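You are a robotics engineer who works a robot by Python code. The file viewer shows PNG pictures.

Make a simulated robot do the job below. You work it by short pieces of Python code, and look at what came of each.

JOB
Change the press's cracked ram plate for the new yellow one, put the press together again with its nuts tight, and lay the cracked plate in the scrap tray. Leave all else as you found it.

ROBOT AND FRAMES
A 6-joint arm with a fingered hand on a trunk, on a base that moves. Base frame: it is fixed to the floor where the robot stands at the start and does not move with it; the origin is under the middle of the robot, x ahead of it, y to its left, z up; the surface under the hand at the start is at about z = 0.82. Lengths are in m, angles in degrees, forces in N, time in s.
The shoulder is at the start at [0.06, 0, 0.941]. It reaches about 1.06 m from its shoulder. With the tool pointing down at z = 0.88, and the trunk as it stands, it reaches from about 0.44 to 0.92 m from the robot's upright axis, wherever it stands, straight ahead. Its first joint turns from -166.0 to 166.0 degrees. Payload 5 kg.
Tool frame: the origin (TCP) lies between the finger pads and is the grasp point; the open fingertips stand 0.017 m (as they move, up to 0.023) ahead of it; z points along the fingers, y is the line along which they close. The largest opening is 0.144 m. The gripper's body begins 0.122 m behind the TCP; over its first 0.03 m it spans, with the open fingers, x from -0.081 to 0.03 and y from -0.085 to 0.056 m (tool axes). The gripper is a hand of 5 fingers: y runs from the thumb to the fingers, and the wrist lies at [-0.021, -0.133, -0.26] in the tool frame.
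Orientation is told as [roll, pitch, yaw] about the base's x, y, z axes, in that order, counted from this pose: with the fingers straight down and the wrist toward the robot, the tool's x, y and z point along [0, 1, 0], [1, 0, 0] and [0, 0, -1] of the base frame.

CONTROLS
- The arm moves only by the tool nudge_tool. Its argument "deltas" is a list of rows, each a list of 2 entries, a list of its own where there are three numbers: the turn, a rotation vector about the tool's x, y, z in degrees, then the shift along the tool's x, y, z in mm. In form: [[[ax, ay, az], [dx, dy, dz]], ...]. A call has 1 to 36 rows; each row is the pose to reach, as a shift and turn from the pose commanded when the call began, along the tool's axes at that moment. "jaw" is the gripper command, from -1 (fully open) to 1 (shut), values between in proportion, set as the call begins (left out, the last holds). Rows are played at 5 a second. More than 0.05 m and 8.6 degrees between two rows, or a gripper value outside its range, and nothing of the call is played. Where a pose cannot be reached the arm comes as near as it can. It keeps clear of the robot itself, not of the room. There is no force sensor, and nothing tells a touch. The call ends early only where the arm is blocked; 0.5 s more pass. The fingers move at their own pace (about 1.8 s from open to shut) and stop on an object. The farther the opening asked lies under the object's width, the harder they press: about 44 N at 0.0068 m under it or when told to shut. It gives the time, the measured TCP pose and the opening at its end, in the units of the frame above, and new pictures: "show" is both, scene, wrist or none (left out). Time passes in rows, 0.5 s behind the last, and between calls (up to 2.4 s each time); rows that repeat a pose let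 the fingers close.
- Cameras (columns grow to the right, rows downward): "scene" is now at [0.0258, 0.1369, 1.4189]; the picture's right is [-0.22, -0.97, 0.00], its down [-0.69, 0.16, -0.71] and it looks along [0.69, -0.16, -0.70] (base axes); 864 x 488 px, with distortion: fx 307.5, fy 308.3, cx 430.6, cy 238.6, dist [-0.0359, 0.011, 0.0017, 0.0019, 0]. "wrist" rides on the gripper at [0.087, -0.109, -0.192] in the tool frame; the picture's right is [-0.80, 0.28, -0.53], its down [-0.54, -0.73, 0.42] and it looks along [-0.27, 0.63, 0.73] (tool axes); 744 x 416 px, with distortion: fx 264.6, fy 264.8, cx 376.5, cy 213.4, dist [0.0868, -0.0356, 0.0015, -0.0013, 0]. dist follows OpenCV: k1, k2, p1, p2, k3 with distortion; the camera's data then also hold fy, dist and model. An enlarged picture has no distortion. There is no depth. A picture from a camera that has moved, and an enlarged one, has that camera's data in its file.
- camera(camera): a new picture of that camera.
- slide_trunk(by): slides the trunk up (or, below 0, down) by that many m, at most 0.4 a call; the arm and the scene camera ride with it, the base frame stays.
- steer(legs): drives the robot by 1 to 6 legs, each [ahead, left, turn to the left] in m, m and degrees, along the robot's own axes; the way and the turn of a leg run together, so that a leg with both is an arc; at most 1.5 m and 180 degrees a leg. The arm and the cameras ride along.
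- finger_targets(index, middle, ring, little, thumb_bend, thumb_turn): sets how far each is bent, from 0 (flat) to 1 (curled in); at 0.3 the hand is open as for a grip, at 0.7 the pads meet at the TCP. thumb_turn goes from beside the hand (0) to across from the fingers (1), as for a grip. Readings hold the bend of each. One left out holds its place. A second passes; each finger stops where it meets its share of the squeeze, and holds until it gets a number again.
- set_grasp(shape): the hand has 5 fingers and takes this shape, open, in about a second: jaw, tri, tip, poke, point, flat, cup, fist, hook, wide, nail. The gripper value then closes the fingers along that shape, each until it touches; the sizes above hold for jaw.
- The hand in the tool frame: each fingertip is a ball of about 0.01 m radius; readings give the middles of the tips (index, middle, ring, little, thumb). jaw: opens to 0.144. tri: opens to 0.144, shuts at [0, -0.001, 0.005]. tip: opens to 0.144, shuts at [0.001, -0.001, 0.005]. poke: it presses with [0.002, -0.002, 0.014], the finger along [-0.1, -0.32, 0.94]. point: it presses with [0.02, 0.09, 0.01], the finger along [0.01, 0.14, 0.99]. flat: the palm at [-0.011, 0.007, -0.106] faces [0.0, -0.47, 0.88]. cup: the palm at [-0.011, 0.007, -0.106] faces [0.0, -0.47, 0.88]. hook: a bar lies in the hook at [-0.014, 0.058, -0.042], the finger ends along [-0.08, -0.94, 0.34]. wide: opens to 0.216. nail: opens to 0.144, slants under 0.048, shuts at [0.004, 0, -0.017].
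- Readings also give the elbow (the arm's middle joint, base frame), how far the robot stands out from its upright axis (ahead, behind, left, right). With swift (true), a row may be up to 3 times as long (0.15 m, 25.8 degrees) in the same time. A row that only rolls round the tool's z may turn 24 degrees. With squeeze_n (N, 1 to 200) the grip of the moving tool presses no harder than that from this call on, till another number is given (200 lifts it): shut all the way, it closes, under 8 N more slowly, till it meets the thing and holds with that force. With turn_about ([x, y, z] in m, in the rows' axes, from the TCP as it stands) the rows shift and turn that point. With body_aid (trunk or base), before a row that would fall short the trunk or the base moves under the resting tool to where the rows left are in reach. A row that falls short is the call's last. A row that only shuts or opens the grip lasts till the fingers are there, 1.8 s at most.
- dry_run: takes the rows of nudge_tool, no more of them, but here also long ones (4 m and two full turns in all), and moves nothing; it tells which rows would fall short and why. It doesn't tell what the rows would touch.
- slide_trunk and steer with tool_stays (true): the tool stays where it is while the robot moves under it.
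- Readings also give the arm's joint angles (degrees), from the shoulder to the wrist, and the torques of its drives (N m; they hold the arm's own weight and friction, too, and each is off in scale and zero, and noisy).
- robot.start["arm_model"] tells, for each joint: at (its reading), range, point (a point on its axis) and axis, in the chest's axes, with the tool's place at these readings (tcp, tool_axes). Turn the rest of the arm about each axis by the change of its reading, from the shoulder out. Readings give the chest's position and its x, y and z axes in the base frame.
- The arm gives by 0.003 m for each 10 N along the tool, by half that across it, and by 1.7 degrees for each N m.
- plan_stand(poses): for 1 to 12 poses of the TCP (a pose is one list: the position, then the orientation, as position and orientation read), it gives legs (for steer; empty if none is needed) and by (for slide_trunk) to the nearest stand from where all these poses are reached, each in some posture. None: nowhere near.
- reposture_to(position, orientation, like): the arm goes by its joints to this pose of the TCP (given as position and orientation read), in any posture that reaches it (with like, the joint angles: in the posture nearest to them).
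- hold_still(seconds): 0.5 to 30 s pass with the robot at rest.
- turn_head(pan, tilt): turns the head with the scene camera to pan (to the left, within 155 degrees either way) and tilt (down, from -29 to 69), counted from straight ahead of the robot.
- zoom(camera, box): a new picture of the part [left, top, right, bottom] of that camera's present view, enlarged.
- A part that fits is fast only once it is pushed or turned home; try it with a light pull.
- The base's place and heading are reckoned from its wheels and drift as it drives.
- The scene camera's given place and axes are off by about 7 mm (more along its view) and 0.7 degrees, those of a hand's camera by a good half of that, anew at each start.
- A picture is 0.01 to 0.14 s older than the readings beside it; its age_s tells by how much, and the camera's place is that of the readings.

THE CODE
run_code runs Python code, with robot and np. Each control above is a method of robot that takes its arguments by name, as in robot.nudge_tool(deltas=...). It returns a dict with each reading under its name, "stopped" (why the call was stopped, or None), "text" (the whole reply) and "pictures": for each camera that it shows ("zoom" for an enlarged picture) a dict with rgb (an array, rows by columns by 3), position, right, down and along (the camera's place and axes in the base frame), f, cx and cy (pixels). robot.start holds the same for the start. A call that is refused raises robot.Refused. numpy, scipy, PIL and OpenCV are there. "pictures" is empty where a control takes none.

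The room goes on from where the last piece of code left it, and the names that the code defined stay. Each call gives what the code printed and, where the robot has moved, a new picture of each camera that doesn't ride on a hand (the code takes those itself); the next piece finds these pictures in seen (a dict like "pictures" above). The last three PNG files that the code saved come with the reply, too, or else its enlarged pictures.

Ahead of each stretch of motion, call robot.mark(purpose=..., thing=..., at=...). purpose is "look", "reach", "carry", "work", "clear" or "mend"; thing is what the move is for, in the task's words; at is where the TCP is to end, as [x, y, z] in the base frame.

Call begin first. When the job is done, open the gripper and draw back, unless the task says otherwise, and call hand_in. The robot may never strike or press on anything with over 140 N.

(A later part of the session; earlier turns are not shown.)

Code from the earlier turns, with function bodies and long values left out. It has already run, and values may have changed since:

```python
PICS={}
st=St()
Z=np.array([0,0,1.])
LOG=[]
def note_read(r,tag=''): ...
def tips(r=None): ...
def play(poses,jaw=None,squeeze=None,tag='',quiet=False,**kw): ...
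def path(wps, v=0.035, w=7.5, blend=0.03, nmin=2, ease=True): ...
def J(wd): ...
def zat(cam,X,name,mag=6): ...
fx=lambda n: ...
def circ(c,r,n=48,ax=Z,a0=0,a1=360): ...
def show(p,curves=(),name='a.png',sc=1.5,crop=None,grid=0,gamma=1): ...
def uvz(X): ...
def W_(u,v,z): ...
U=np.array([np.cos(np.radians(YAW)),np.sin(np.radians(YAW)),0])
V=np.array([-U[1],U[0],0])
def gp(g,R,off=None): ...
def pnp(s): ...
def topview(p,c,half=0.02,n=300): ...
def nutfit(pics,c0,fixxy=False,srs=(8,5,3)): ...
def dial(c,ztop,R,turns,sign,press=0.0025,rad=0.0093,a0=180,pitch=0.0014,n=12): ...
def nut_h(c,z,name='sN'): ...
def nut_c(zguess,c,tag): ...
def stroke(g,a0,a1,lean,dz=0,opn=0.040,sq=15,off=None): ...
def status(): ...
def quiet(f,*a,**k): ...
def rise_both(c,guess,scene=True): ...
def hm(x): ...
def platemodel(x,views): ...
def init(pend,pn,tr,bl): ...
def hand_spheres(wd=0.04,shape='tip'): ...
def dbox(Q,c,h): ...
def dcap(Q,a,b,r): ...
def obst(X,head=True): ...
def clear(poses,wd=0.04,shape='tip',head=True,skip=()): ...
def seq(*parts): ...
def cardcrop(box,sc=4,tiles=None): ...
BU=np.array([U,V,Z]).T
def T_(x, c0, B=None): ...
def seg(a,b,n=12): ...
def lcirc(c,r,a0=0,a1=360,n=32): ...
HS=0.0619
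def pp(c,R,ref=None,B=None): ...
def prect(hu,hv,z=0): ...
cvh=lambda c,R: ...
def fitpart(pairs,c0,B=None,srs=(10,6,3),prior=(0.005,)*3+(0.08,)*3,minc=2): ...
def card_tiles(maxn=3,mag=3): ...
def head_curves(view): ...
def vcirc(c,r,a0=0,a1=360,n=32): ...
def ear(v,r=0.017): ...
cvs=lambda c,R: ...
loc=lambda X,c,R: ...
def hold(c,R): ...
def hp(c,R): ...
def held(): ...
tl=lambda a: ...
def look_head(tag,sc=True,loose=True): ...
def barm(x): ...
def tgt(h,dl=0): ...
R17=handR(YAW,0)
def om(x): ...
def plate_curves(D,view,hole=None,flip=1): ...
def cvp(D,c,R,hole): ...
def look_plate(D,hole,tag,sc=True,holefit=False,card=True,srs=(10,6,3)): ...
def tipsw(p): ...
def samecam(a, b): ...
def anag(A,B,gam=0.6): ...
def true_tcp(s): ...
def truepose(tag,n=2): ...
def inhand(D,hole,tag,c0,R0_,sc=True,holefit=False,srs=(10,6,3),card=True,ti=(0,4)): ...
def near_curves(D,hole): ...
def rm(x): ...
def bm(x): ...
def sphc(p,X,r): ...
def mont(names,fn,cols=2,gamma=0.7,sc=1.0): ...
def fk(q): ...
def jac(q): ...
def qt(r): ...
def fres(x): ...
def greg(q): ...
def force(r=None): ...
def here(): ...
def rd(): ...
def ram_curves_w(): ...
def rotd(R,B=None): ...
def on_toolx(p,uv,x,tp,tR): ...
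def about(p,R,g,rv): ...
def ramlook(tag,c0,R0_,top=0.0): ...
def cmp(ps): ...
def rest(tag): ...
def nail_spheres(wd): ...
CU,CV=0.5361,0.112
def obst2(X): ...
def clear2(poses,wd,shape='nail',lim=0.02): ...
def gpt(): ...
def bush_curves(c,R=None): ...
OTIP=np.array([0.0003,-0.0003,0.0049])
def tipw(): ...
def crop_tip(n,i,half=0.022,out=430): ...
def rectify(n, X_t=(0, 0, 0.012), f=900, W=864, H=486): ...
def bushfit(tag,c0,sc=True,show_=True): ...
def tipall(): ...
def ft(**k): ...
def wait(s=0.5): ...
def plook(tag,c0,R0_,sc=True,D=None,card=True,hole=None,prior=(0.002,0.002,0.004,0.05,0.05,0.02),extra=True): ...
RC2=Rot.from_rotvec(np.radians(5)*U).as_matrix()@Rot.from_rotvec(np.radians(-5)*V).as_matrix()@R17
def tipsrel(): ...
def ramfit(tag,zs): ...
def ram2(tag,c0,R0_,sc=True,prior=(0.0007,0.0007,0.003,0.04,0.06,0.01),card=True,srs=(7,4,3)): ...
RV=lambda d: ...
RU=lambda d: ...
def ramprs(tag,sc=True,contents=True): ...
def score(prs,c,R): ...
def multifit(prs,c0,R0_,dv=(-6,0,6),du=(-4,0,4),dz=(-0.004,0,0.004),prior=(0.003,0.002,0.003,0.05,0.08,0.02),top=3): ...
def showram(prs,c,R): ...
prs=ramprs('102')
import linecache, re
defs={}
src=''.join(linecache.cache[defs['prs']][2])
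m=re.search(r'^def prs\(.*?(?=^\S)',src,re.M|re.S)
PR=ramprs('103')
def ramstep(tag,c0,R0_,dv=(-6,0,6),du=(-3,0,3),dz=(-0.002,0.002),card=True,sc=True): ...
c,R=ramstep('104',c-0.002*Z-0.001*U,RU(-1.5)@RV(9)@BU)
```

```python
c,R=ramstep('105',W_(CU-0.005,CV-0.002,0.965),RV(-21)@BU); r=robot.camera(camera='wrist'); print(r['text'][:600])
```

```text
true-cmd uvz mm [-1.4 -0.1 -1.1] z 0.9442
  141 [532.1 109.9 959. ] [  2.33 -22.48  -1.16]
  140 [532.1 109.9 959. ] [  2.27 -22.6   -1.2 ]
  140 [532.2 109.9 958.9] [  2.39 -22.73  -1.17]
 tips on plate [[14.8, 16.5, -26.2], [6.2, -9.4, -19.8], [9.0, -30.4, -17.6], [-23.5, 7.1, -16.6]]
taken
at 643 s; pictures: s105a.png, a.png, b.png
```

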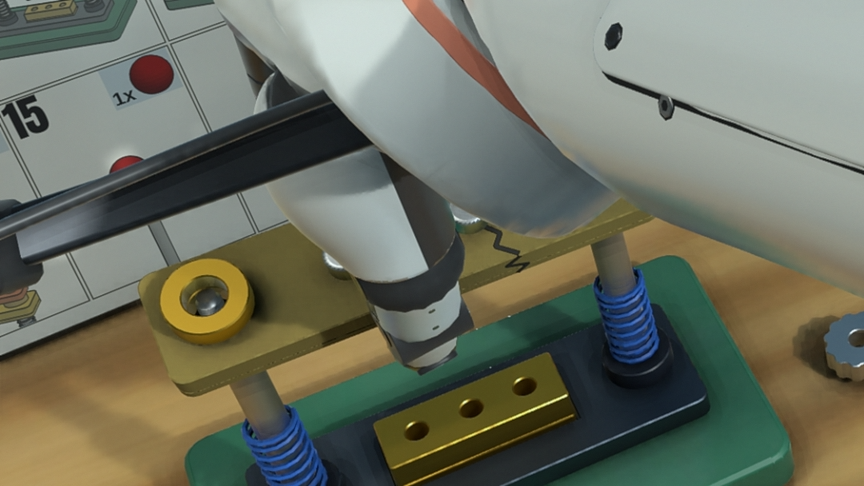

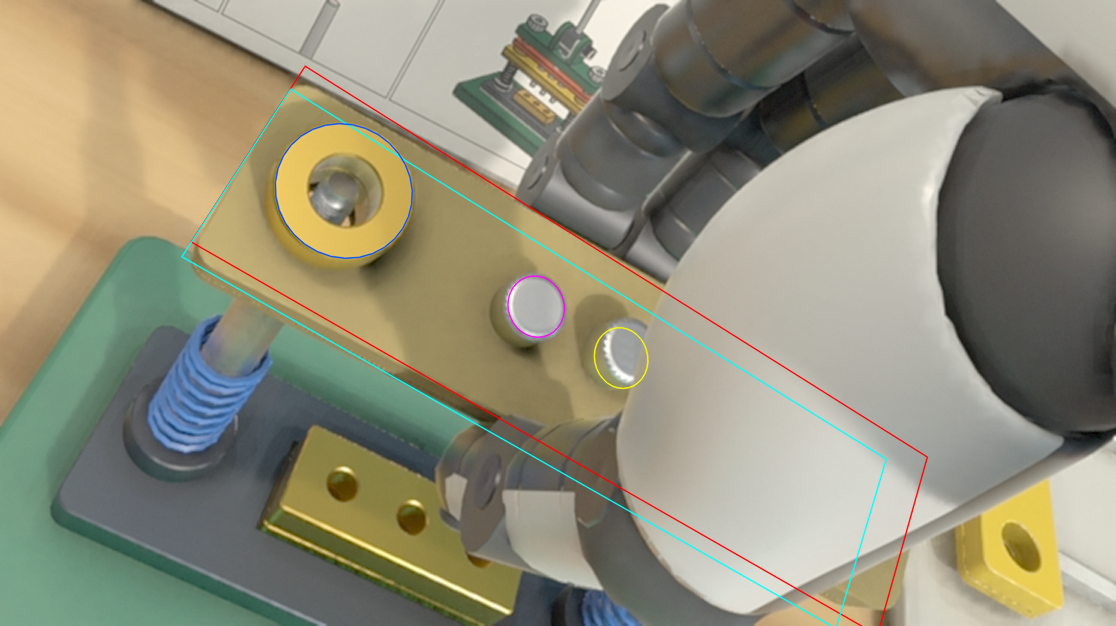

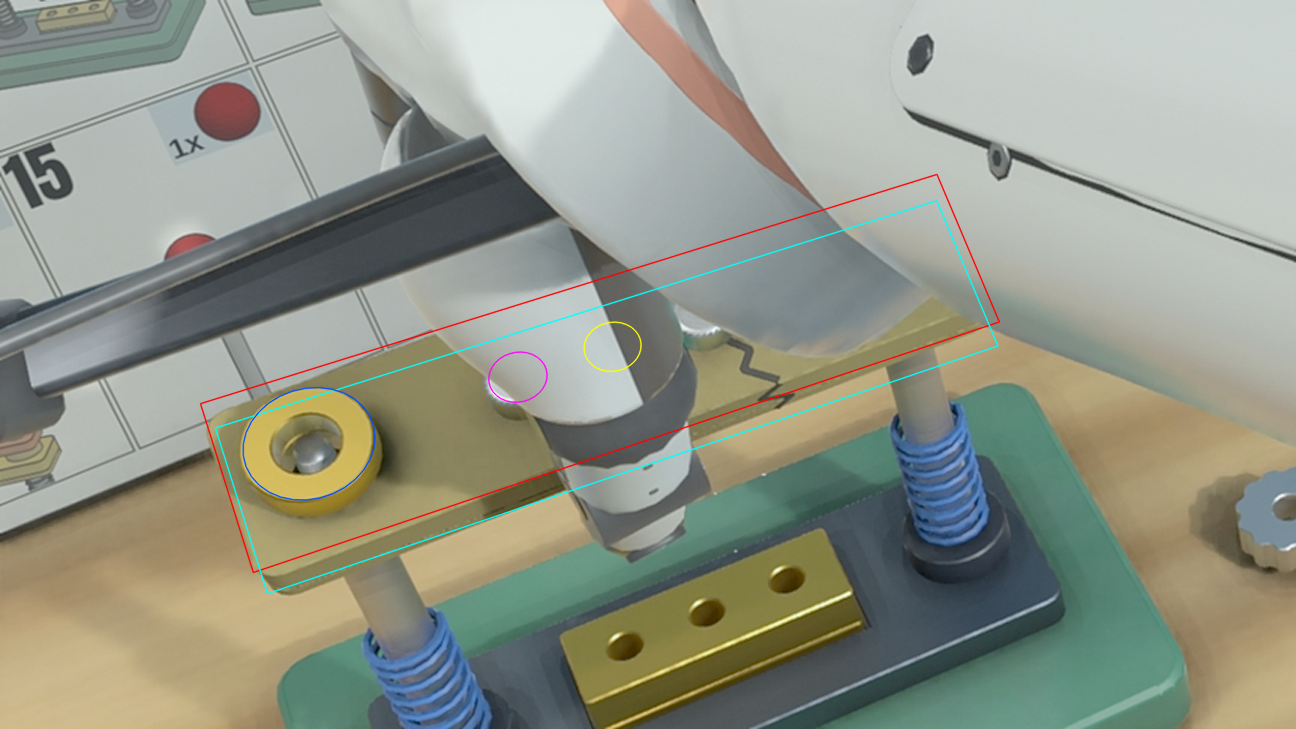

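```python
wait(0.5); print((tips()*1000).round(1).tolist(), status())
c,R=ramstep('106',c,R,dv=(0,),du=(0,),dz=(-0.002,0,0.002))
for sg in (1,-1):
    for e in (-1,1): print(sg,e,(uvz(c+R@np.array([e*0.0069,sg*HS,-0.0138])-W_(CU,CV+sg*HS,0.942))*1000).round(1))
```

```text
643.1 [0.64, 0.67, 0.67, 0.55, 0.64, 1.0] [[8.8, 20.9, 5.3], [-15.4, 14.9, 4.6], [0.0, -19.1, 2.5]] F uvz [-1.7 -1.1 -5.3] M [-0.12  0.19 -0.12]
[[8.8, 20.9, 5.3], [-15.4, 14.9, 4.6], [-39.3, 16.9, -0.1], [-60.7, 39.8, -16.7], [0.0, -19.1, 2.5]] t 643 err [-2.2  1.1 -1.9] w 0.0261 tips [[8.8, 20.9, 5.3], [0.0, -19.1, 2.5]]
true-cmd uvz mm [-2.  -0.3 -1.9] z 0.9434
  176 [532.5 110.  960.5] [  1.74 -22.58   0.13]
  175 [532.6 110.  960.4] [  1.76 -22.61   0.13]
  175 [532.6 110.1 960.5] [  1.75 -22.63   0.13]
 tips on plate [[13.7, 15.6, -26.1], [7.4, -8.5, -25.4], [9.9, -32.7, -22.8], [-24.6, 7.1, -14.3]]
1 -1 [-5.1 -1.5  4.9]
1 1 [ 7.6 -1.6 10.2]
-1 -1 [-4.1 -1.5  1.3]
-1 1 [ 8.6 -1.5  6.6]
at 643 s; pictures: scene, s106a.png, a.png, b.png
```

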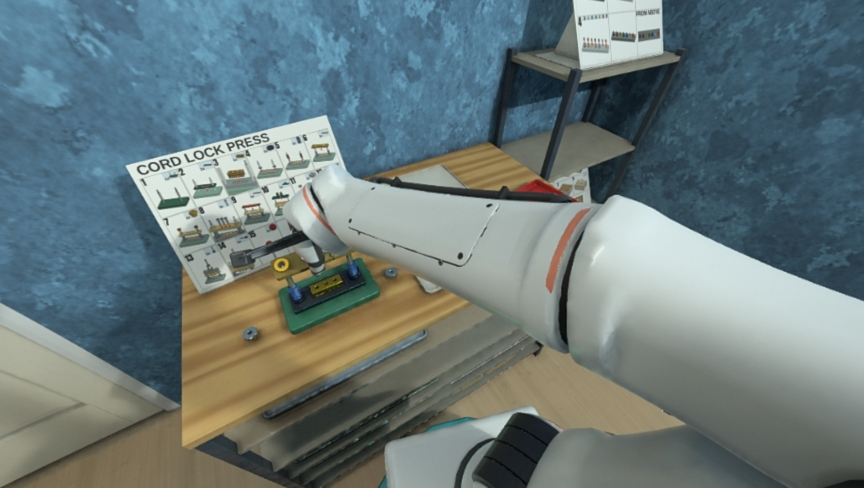

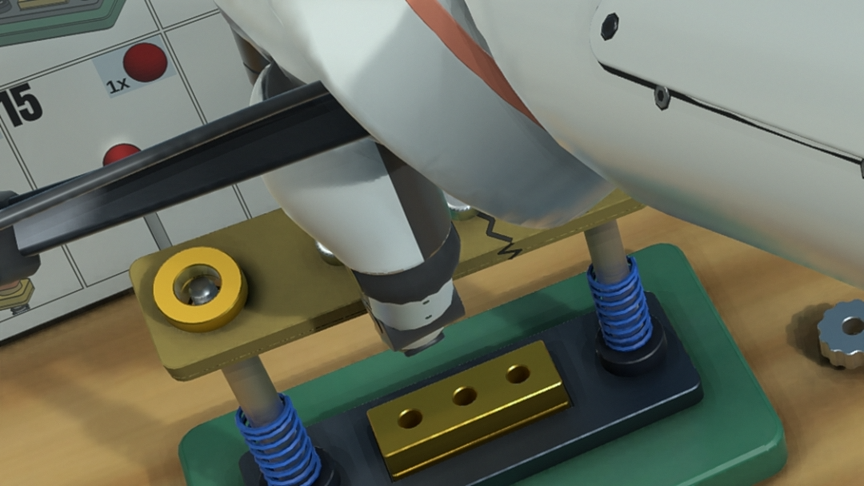

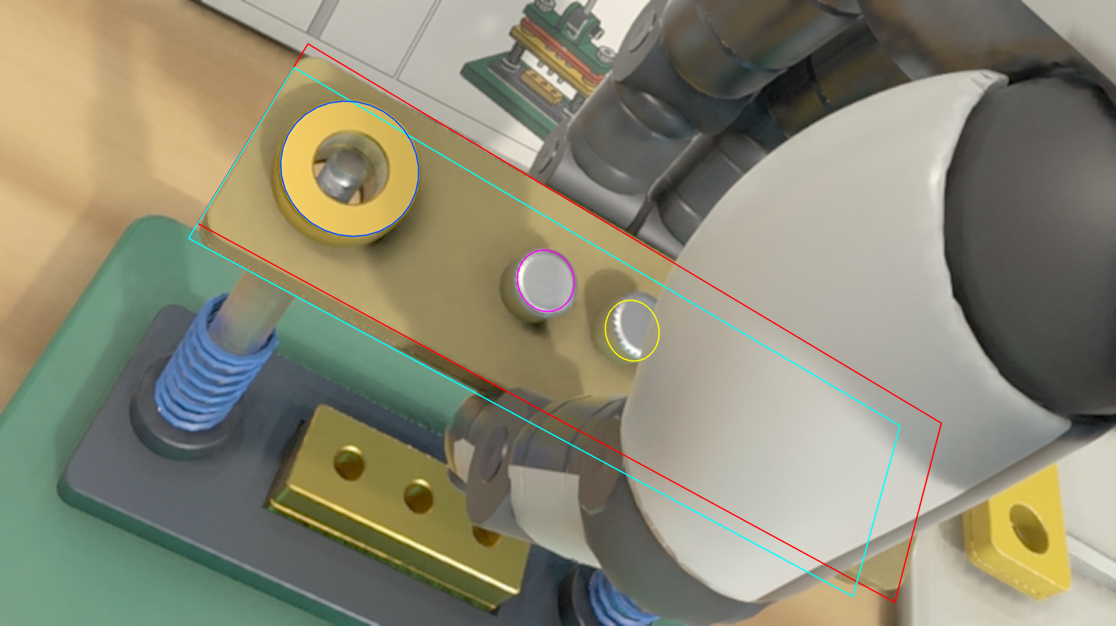

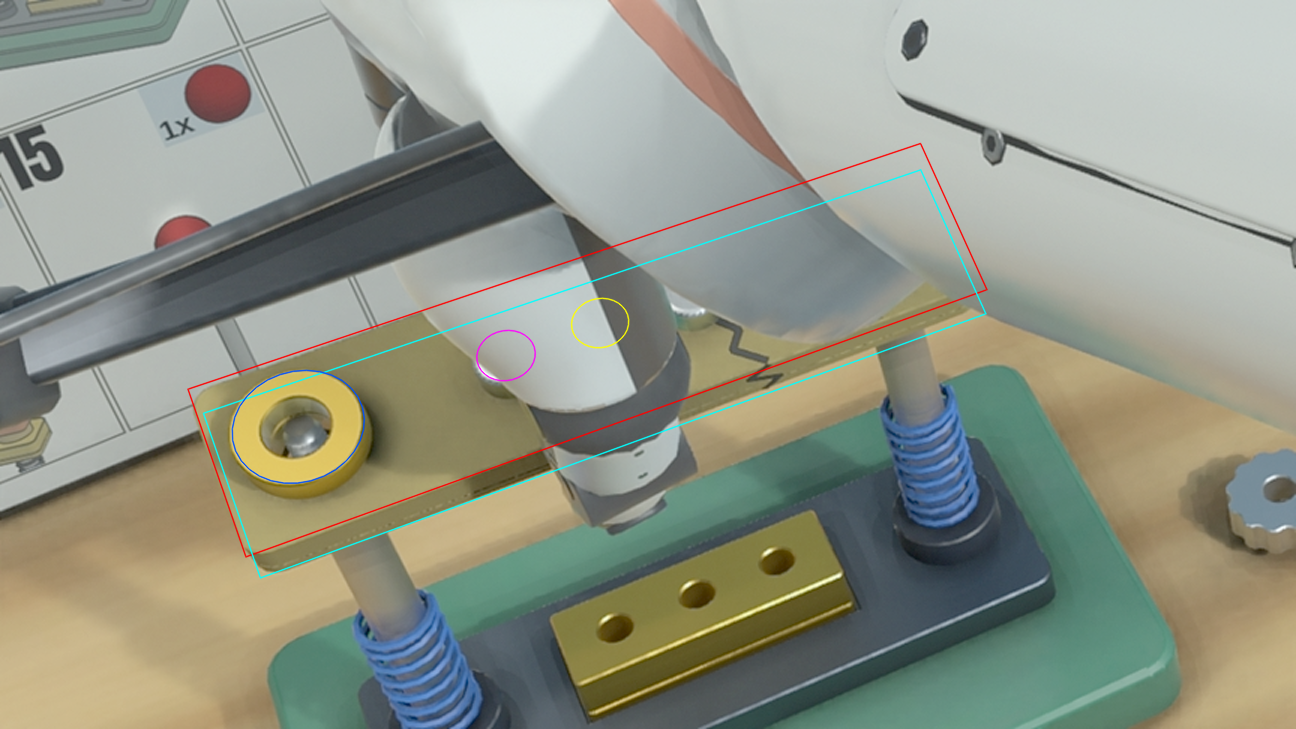

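```python
e101=[e for e in LOG if abs(e['r']['clock']-635.4)<0.05][0]
p101,R101=e101['cp'].copy(),e101['cR'].copy()
print(uvz(p101-st.p)*1000, rotd(R101,R17), rotd(st.R,R17))
robot.mark(purpose='mend',thing='cracked ram plate',at=[float(x) for x in p101])
play(path([(p101,R101)],v=0.0025,w=1.0,ease=False),quiet=True); rd(); print(st.r['bend'],(tips()*1000).round(1).tolist())
c,R=ramstep('107',W_(CU+0.001,CV-0.001,0.953),RV(-5)@BU,dv=(-12,-6,0,6,12),du=(0,),dz=(-0.008,-0.004,0,0.003))
```

```text
[ -0.4451   0.2363 -16.6864] [-4.99  6.4   0.28] [-8.99  5.41  0.01]
t 645 err [-2.3 -0.1 -2.1] w 0.0245 tips [[9.4, 20.0, 6.8], [0.9, -18.7, 3.6]] F uvz [-3.2 -1.1 -5.6] M [-0.03  0.29  0.04]
[0.64, 0.67, 0.68, 0.55, 0.65, 1.0] [[9.4, 20.0, 6.8], [-17.2, 15.2, 4.6], [-38.8, 14.9, -0.8], [-60.7, 39.8, -16.7], [0.9, -18.7, 3.6]]
true-cmd uvz mm [-2.  -0.4 -2.3] z 0.9263
  125 [532.8 109.8 950.2] [1.03 0.33 0.17]
  124 [533.6 109.8 948.9] [ 1.59 -0.45  0.32]
  123 [532.  109.8 951.1] [ 0.49  0.65 -0.25]
 tips on plate [[21.2, 17.0, -28.2], [16.2, -9.7, -28.9], [15.4, -31.7, -25.5], [-17.6, 8.6, -29.2]]
at 645 s; pictures: scene, s107a.png, a.png, b.png
```

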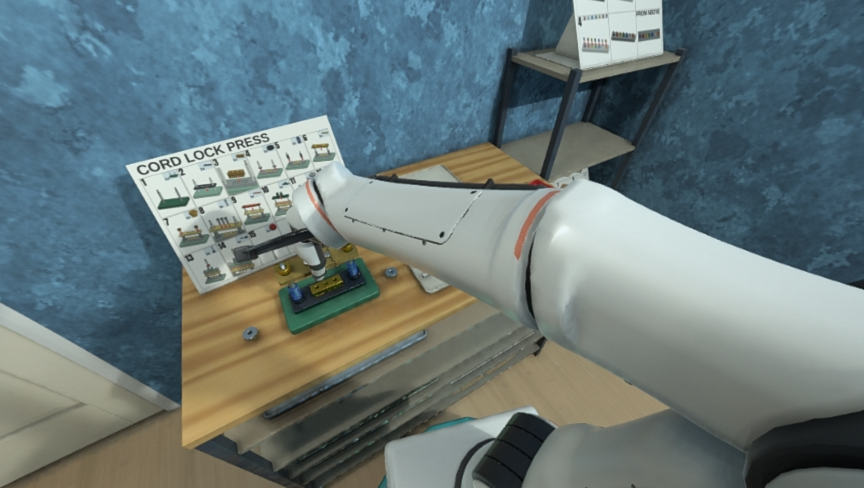

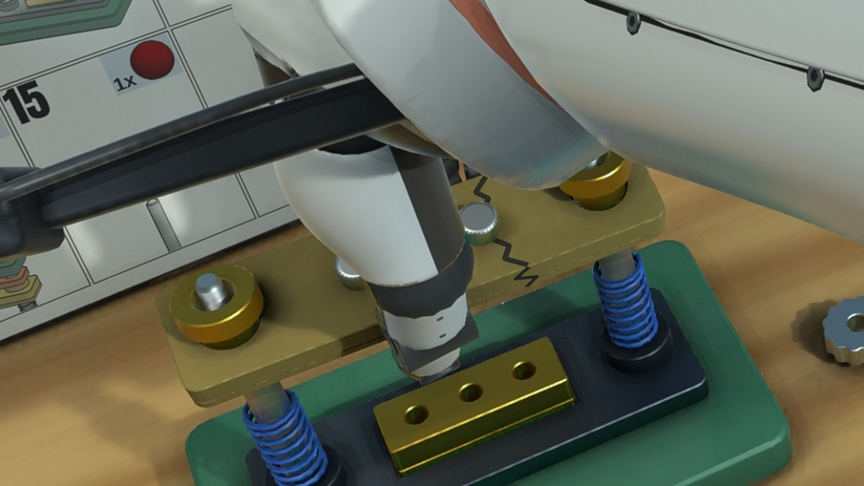

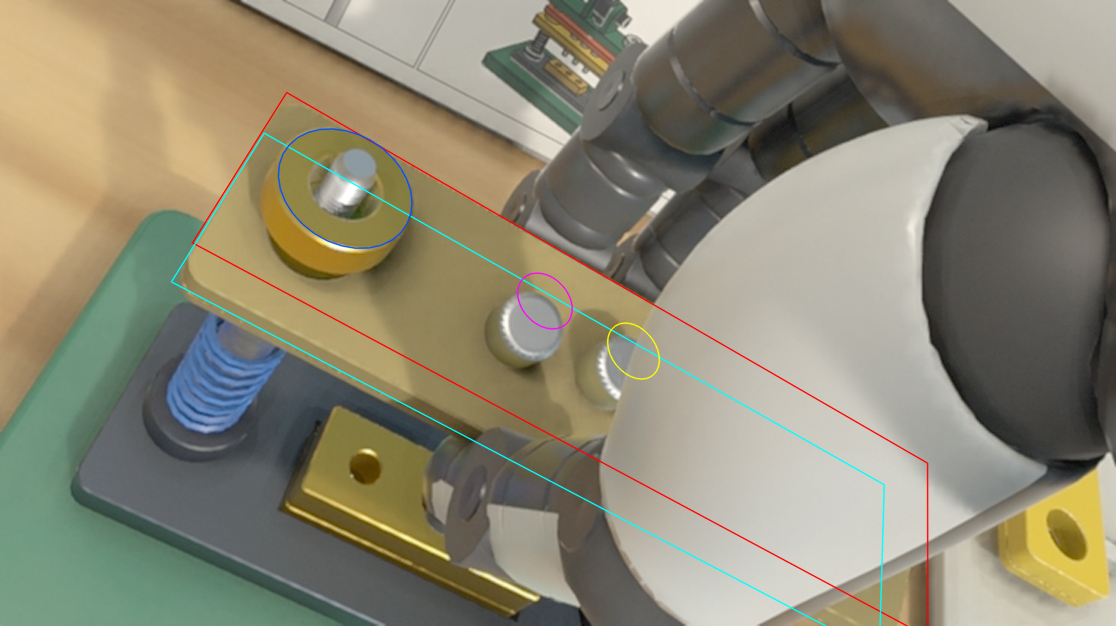

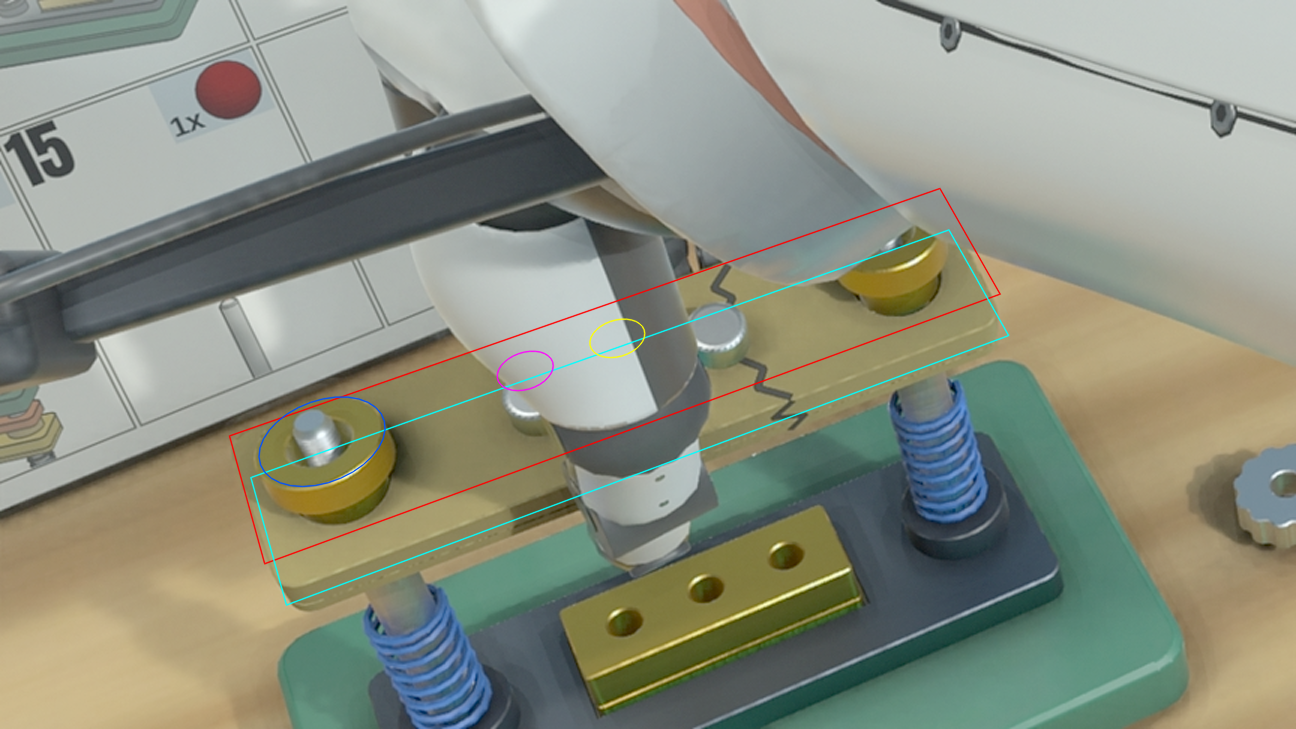

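```python
PR=ramprs('107',contents=False); PR[0][1].append(lcirc([0,0.0199,0.008],0.0058)); PR[1][1].extend([lcirc([0,-0.0199,0.008],0.0058),seg([-0.02,-0.025,0],[-0.02,-0.07,0]),seg([-0.02,-0.025,-0.0138],[-0.02,-0.07,-0.0138])])
c,R=multifit(PR,W_(CU-0.003,CV-0.001,0.944),RV(-15)@BU,dv=(-4,0,4),du=(0,2),dz=(-0.003,0,0.003)); showram(PR,c,R)
zat('wrist',W_(CU,CV+HS,0.948),'w107b',6); zat('scene',W_(CU,CV-HS,0.948),'s107b',12); zat('scene',W_(CU,CV+HS,0.948),'s107c',12)
mont(['w107b','s107b','s107c'],'c.png'); showram(PR,c,R)
```

```text
128 [533.5 109.8 944.8] [  2.94 -16.61   1.65]
  128 [533.5 109.8 944.8] [  3.   -16.6    1.69]
  127 [533.5 109.8 944.8] [  3.02 -16.61   1.7 ]
 tips on plate [[13.3, 15.7, -28.4], [7.7, -10.8, -26.6], [7.4, -32.6, -22.3], [-24.3, 8.6, -17.7]]
 tips on plate [[13.3, 15.7, -28.4], [7.7, -10.8, -26.6], [7.4, -32.6, -22.3], [-24.3, 8.6, -17.7]]
at 645 s; pictures: c.png, a.png, b.png
```

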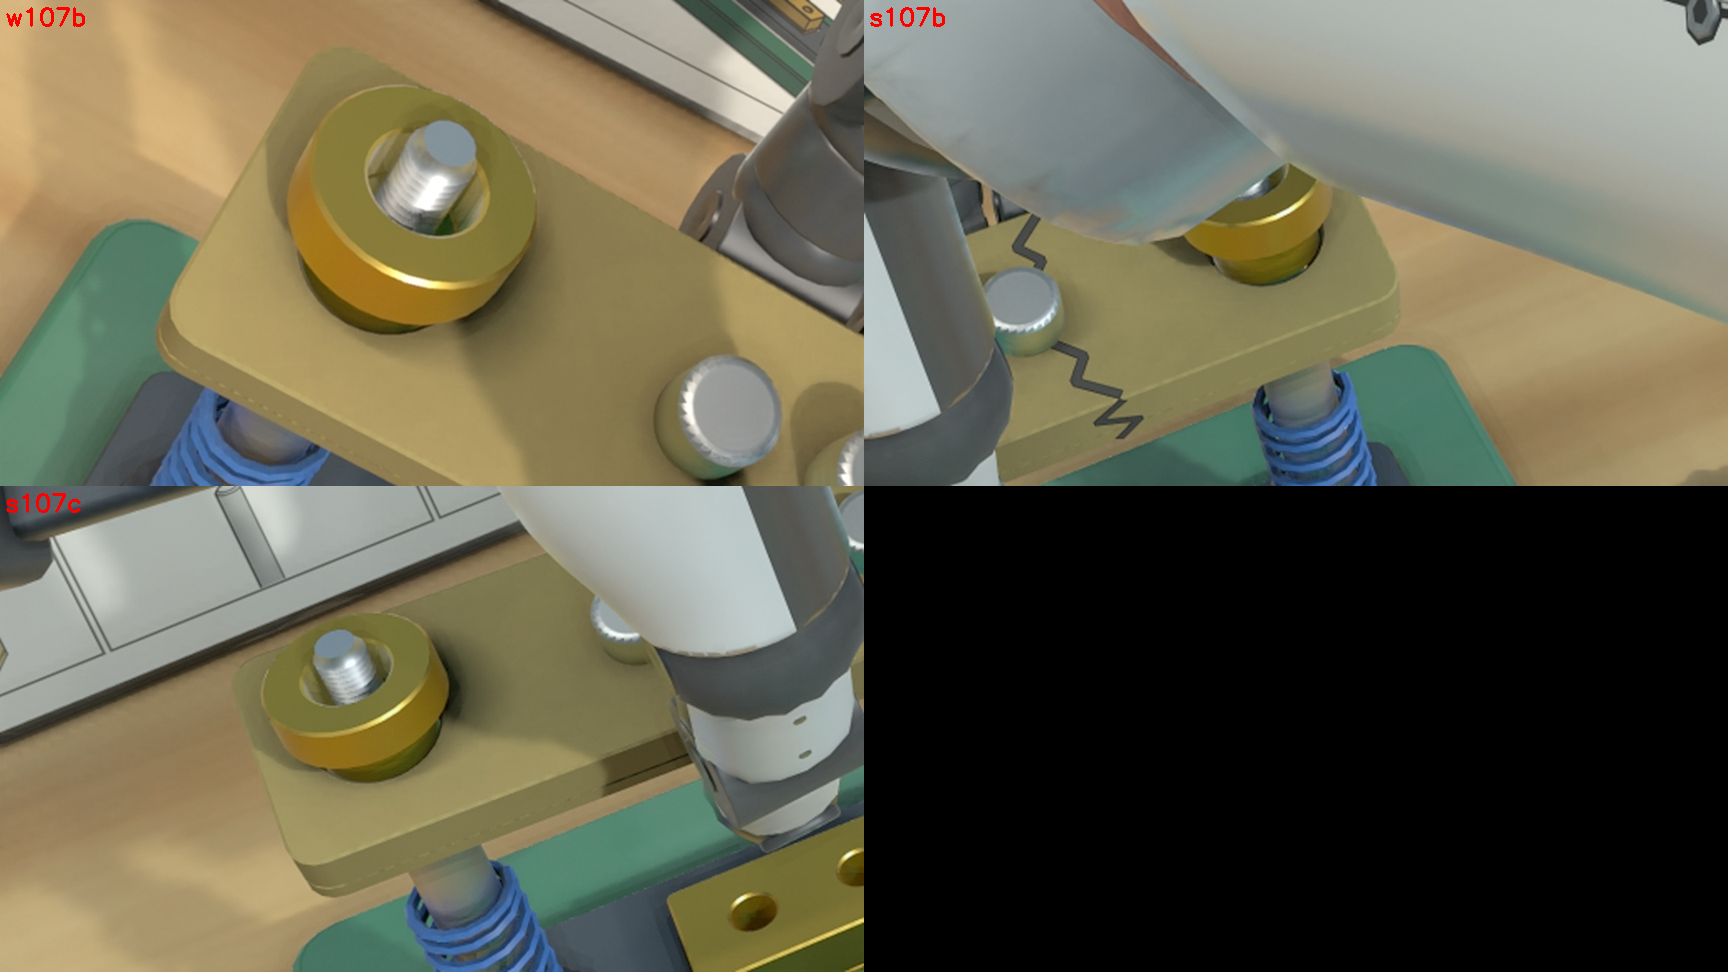

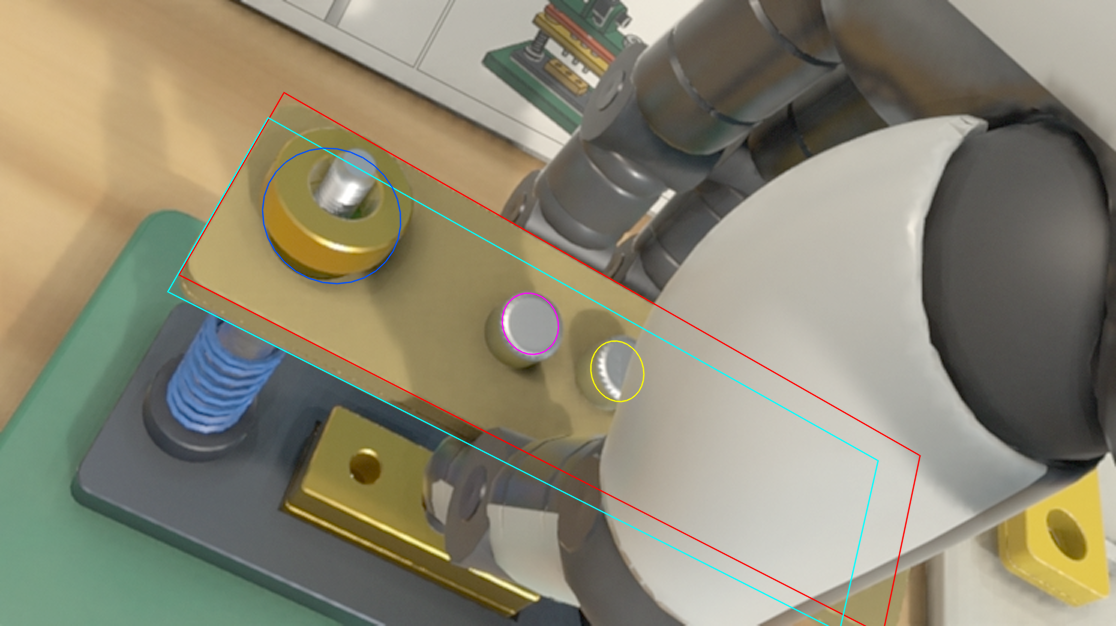

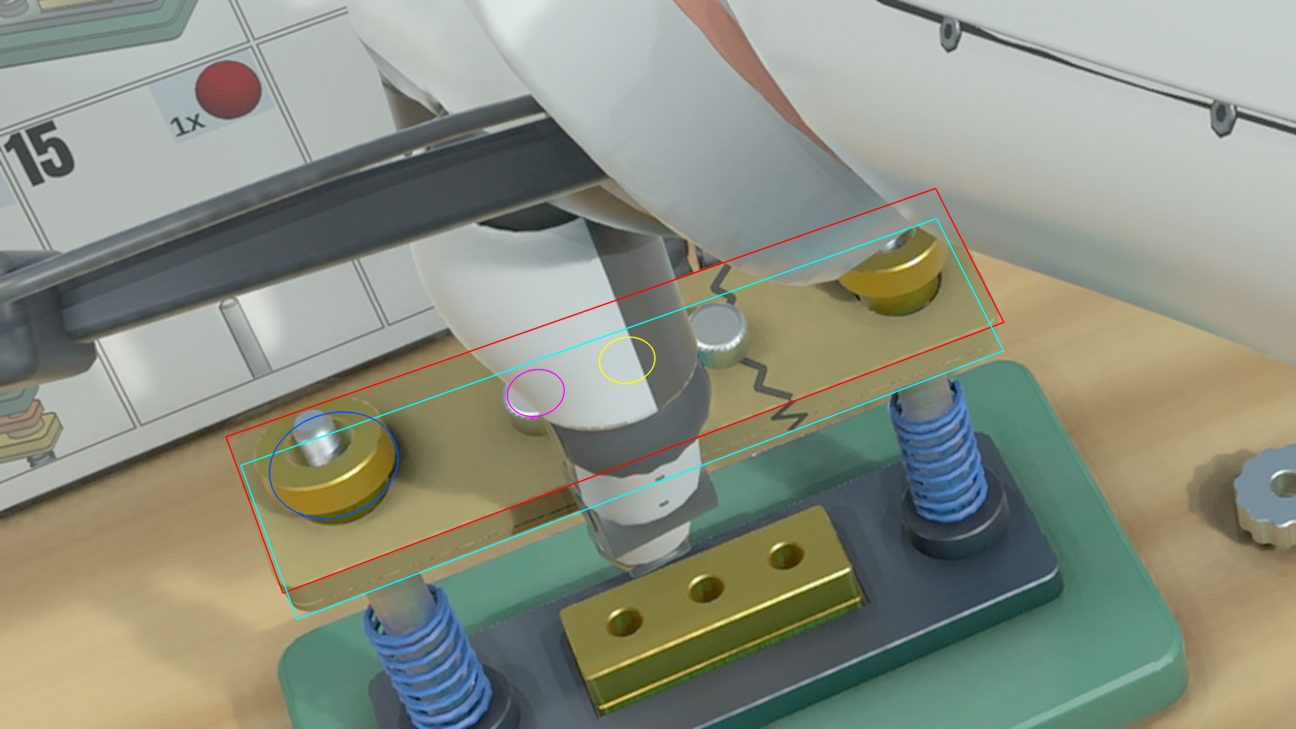

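```python
robot.mark(purpose='work',thing='cracked ram plate',at=[float(x) for x in st.p-0.038*Z])
play(path([(st.p-0.012*Z,st.R)],v=0.0015,ease=False),quiet=True); rd(); print(st.r['bend'],(tips()*1000).round(1).tolist())
zat('wrist',W_(CU,CV+0.04,0.94),'w108a',3); zat('scene',W_(CU,CV,0.935),'s108a',6)
```

```text
t 647 err [-1.2  0.4  0.7] w 0.0311 tips [[7.2, 22.5, 5.2], [-1.0, -22.4, 4.2]] F uvz [ 0.4  0.2 -3.1] M [0.06 0.03 0.07]
[0.64, 0.66, 0.64, 0.55, 0.62, 1.0] [[7.2, 22.5, 5.2], [-15.4, 16.4, 5.5], [-40.2, 19.4, 1.6], [-60.7, 39.8, -16.7], [-1.0, -22.4, 4.2]]
at 647 s; pictures: scene, w108a.png, s108a.png
```

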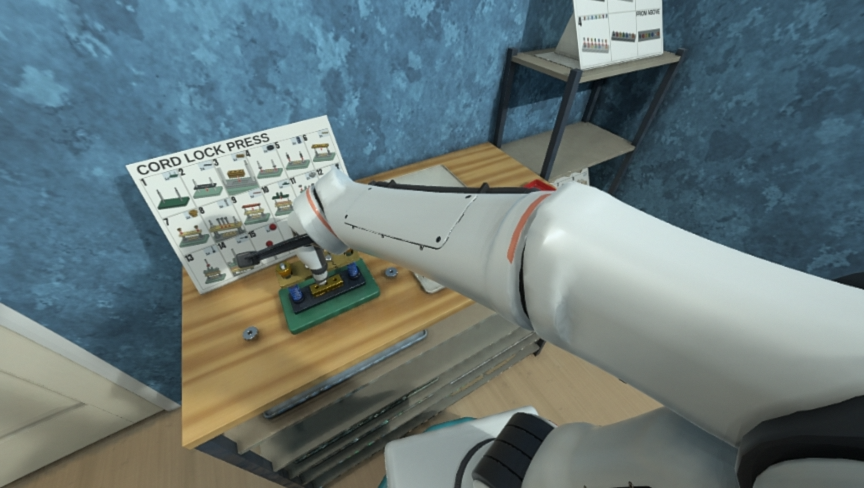

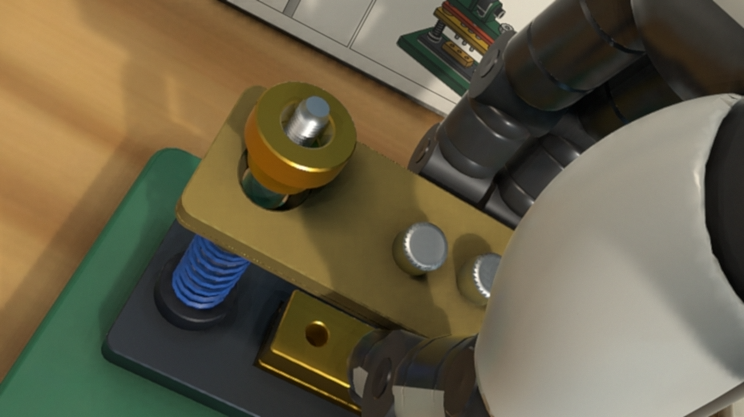

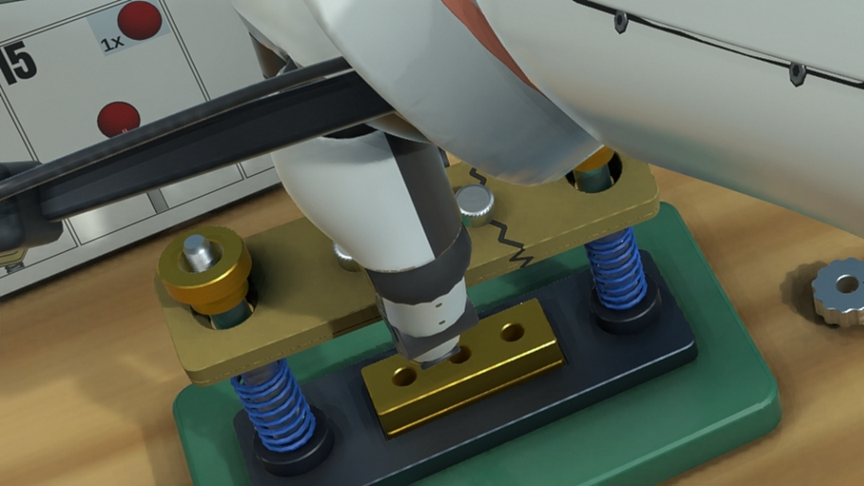

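```python
p1=st.p.copy(); p1[2]=0.890
play(path([(p1+0.0008*U,RC2)],v=0.002,ease=False),quiet=True); rd(); print(st.r['bend'],(tips()*1000).round(1).tolist())
truepose('109')
zat('wrist',W_(CU,CV+0.04,0.93),'w109a',2.6); zat('scene',W_(CU,CV,0.925),'s109a',6)
```

```text
t 650 err [-2.1  1.  -0.4] w 0.0289 tips [[9.7, 21.3, 5.4], [-1.4, -20.6, 5.2]] F uvz [ 0.7  0.7 -0.8] M [0.03 0.08 0.01]
[0.63, 0.67, 0.65, 0.55, 0.65, 1.0] [[9.7, 21.3, 5.4], [-15.6, 15.2, 5.3], [-38.7, 19.5, 0.6], [-60.7, 39.8, -16.7], [-1.4, -20.6, 5.2]]
true-cmd uvz mm [-2.6  0.8 -0.6] z 0.8894
at 651 s; pictures: scene, w109a.png, s109a.png
```

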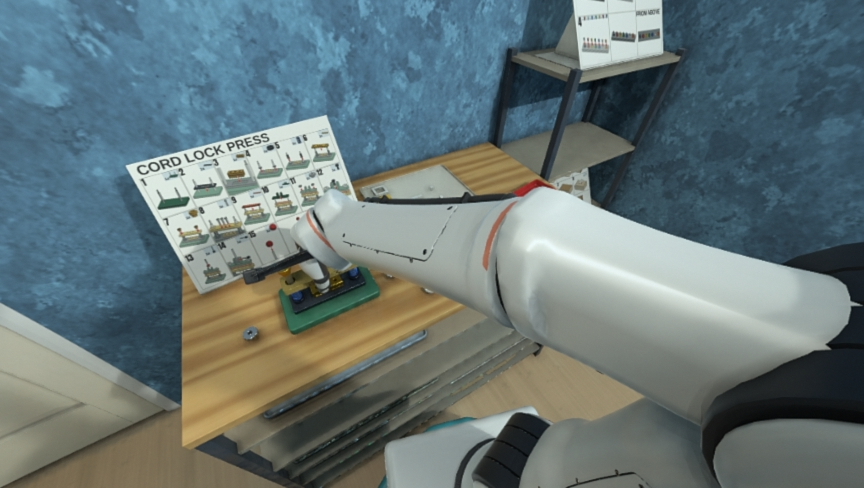

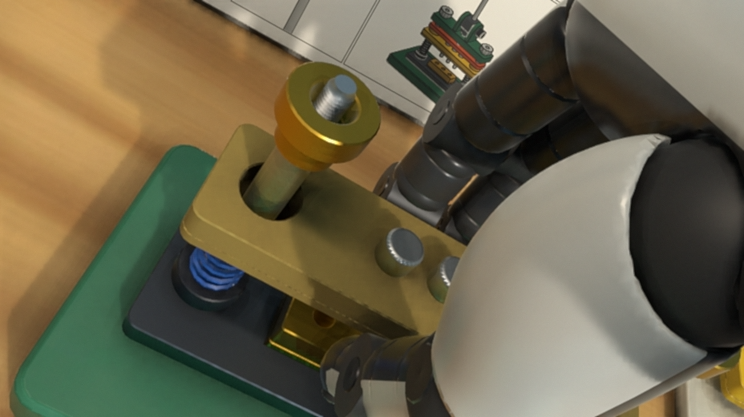

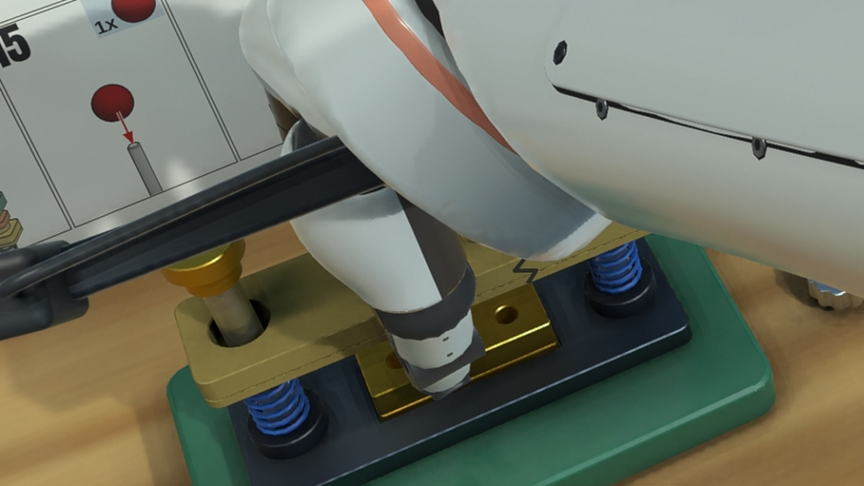

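```python
zat('wrist',W_(CU,CV+HS,0.915),'w109b',6); zat('wrist',W_(CU,CV+HS,0.952),'w109c',6); zat('scene',W_(CU,CV+HS,0.915),'s109b',12)
print([k for k in PICS if k[0]=='s' or k[0]=='z'][:60])
mont(['w109b','w109c','s109b','s25a'],'a.png',gamma=0.5)
```

```text
['s0b', 's0c', 's0d', 's0e', 's2a', 's3a', 's4a', 's5a', 's6a', 's7a', 's8a', 's9a', 's11a', 'sN', 's12a', 's13a', 's14a', 's15a', 's15b', 's16a', 's16red', 's16far', 's16near', 's20a', 's21a', 's21b', 's22a', 's23a', 's24a', 's25a', 's25b', 's26a', 's27a', 's28a', 's29a', 's30a', 's31a', 's32a', 's33a', 's34a', 's35a', 's36a', 's37a', 's38a', 's39a', 's40a', 's41a', 's43a', 's44a', 's45a', 's46a', 's46p', 's47a', 's49a', 's50a', 's54a', 's55a', 's56a', 'sc2a', 's58a']
at 651 s; pictures: w109c.png, s109b.png, a.png
```

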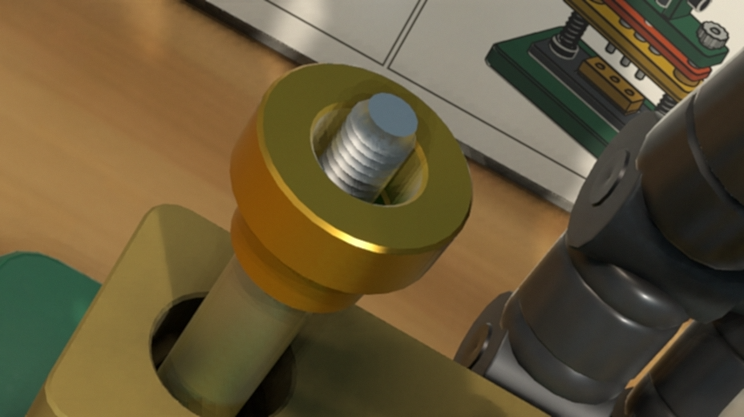

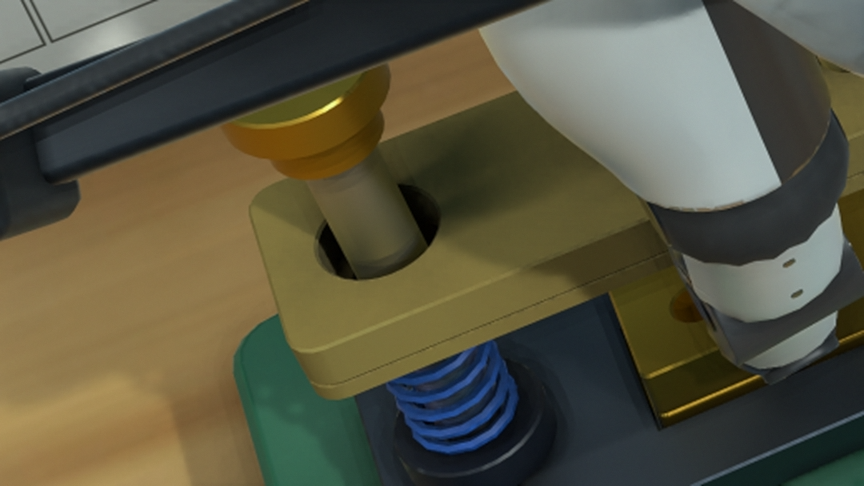

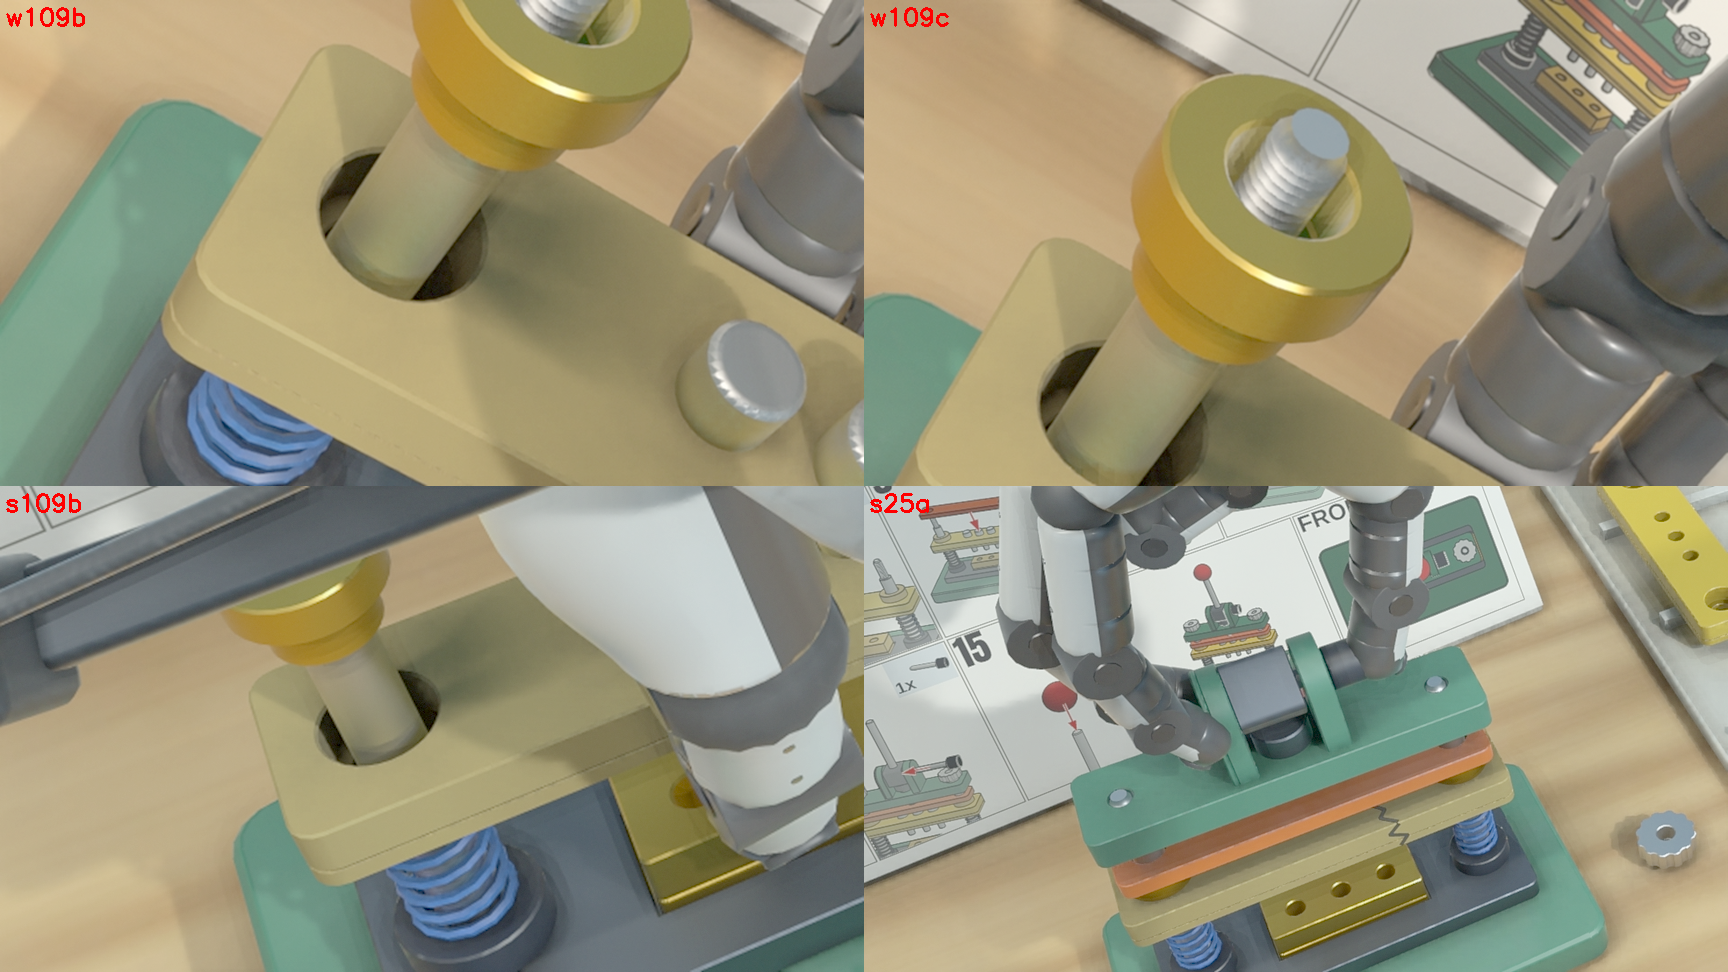

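```python
def bfit(pics,c0,R0_,prior=(0.002,0.002,0.003,0.15,0.15,0.001),srs=(16,8,4),lower=True):
    PR=[]
    for p in pics:
        d=R0_.T@(p['position']-c0); a=np.degrees(np.arctan2(d[1],d[0]))
        PR.append((p,[lcirc([0,0,0],0.0124),lcirc([0,0,0],0.0069)]+([lcirc([0,0,-0.0080],0.013,a-70,a+70,16)] if lower else [])))
    c,R=fitpart(PR,c0,R0_,prior=prior,srs=srs); print(' bushing top',(uvz(c)*1000).round(1),rotd(R)); return c,R
w=fx('w109c'); cb,Rb=bfit([w],W_(CU-0.002,CV+HS-0.001,0.959),RV(-8)@BU)
show(w,bush_curves(cb,Rb)+[circ(W_(CU,CV+HS,0.965),0.0033)],'a.png',sc=1.4,gamma=0.6)
gL=cb-0.0045*Rb[:,2]
pA,_=gp(W_(CU,CV+HS-0.01,0.997),R17,OTIP)
robot.mark(purpose='clear',thing='cracked ram plate',at=[float(x) for x in pA])
p1=st.p.copy(); p1[2]=0.985
rows=[here(),here()]+path([(st.p+0.03*Z,st.R),(p1,R17),(pA,R17)],v=0.025,w=3,blend=0.012)
print(len(rows),clear2(rows[3:],0.052,'jaw'))
play(rows,jaw=J(0.056),squeeze=8)
r=robot.set_grasp(shape='tip'); note_read(r)
truepose('110'); zat('wrist',cb,'w110a',5); zat('scene',W_(CU,CV,0.94),'s110a',5)
```

```text
fit: n 80 med|res| 0.5
 bushing top [530.9 171.7 961.6] [-0.22  0.02 -0.02]
10 {'stack': (4, 0), 'punch': (18, 1)}
t 653.9 pos [0.4653, 0.3131, 1.0037] ori [-0.4, -0.1, 16.9] w 0.0583 | err mm [ 0.2 -0.2  1.8] deg [-0.35 -0.21 -0.1 ] stopped: None
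true-cmd uvz mm [-0.4 -1.2  1.3] z 1.0032
at 655 s; pictures: scene, a.png, w110a.png, s110a.png
```

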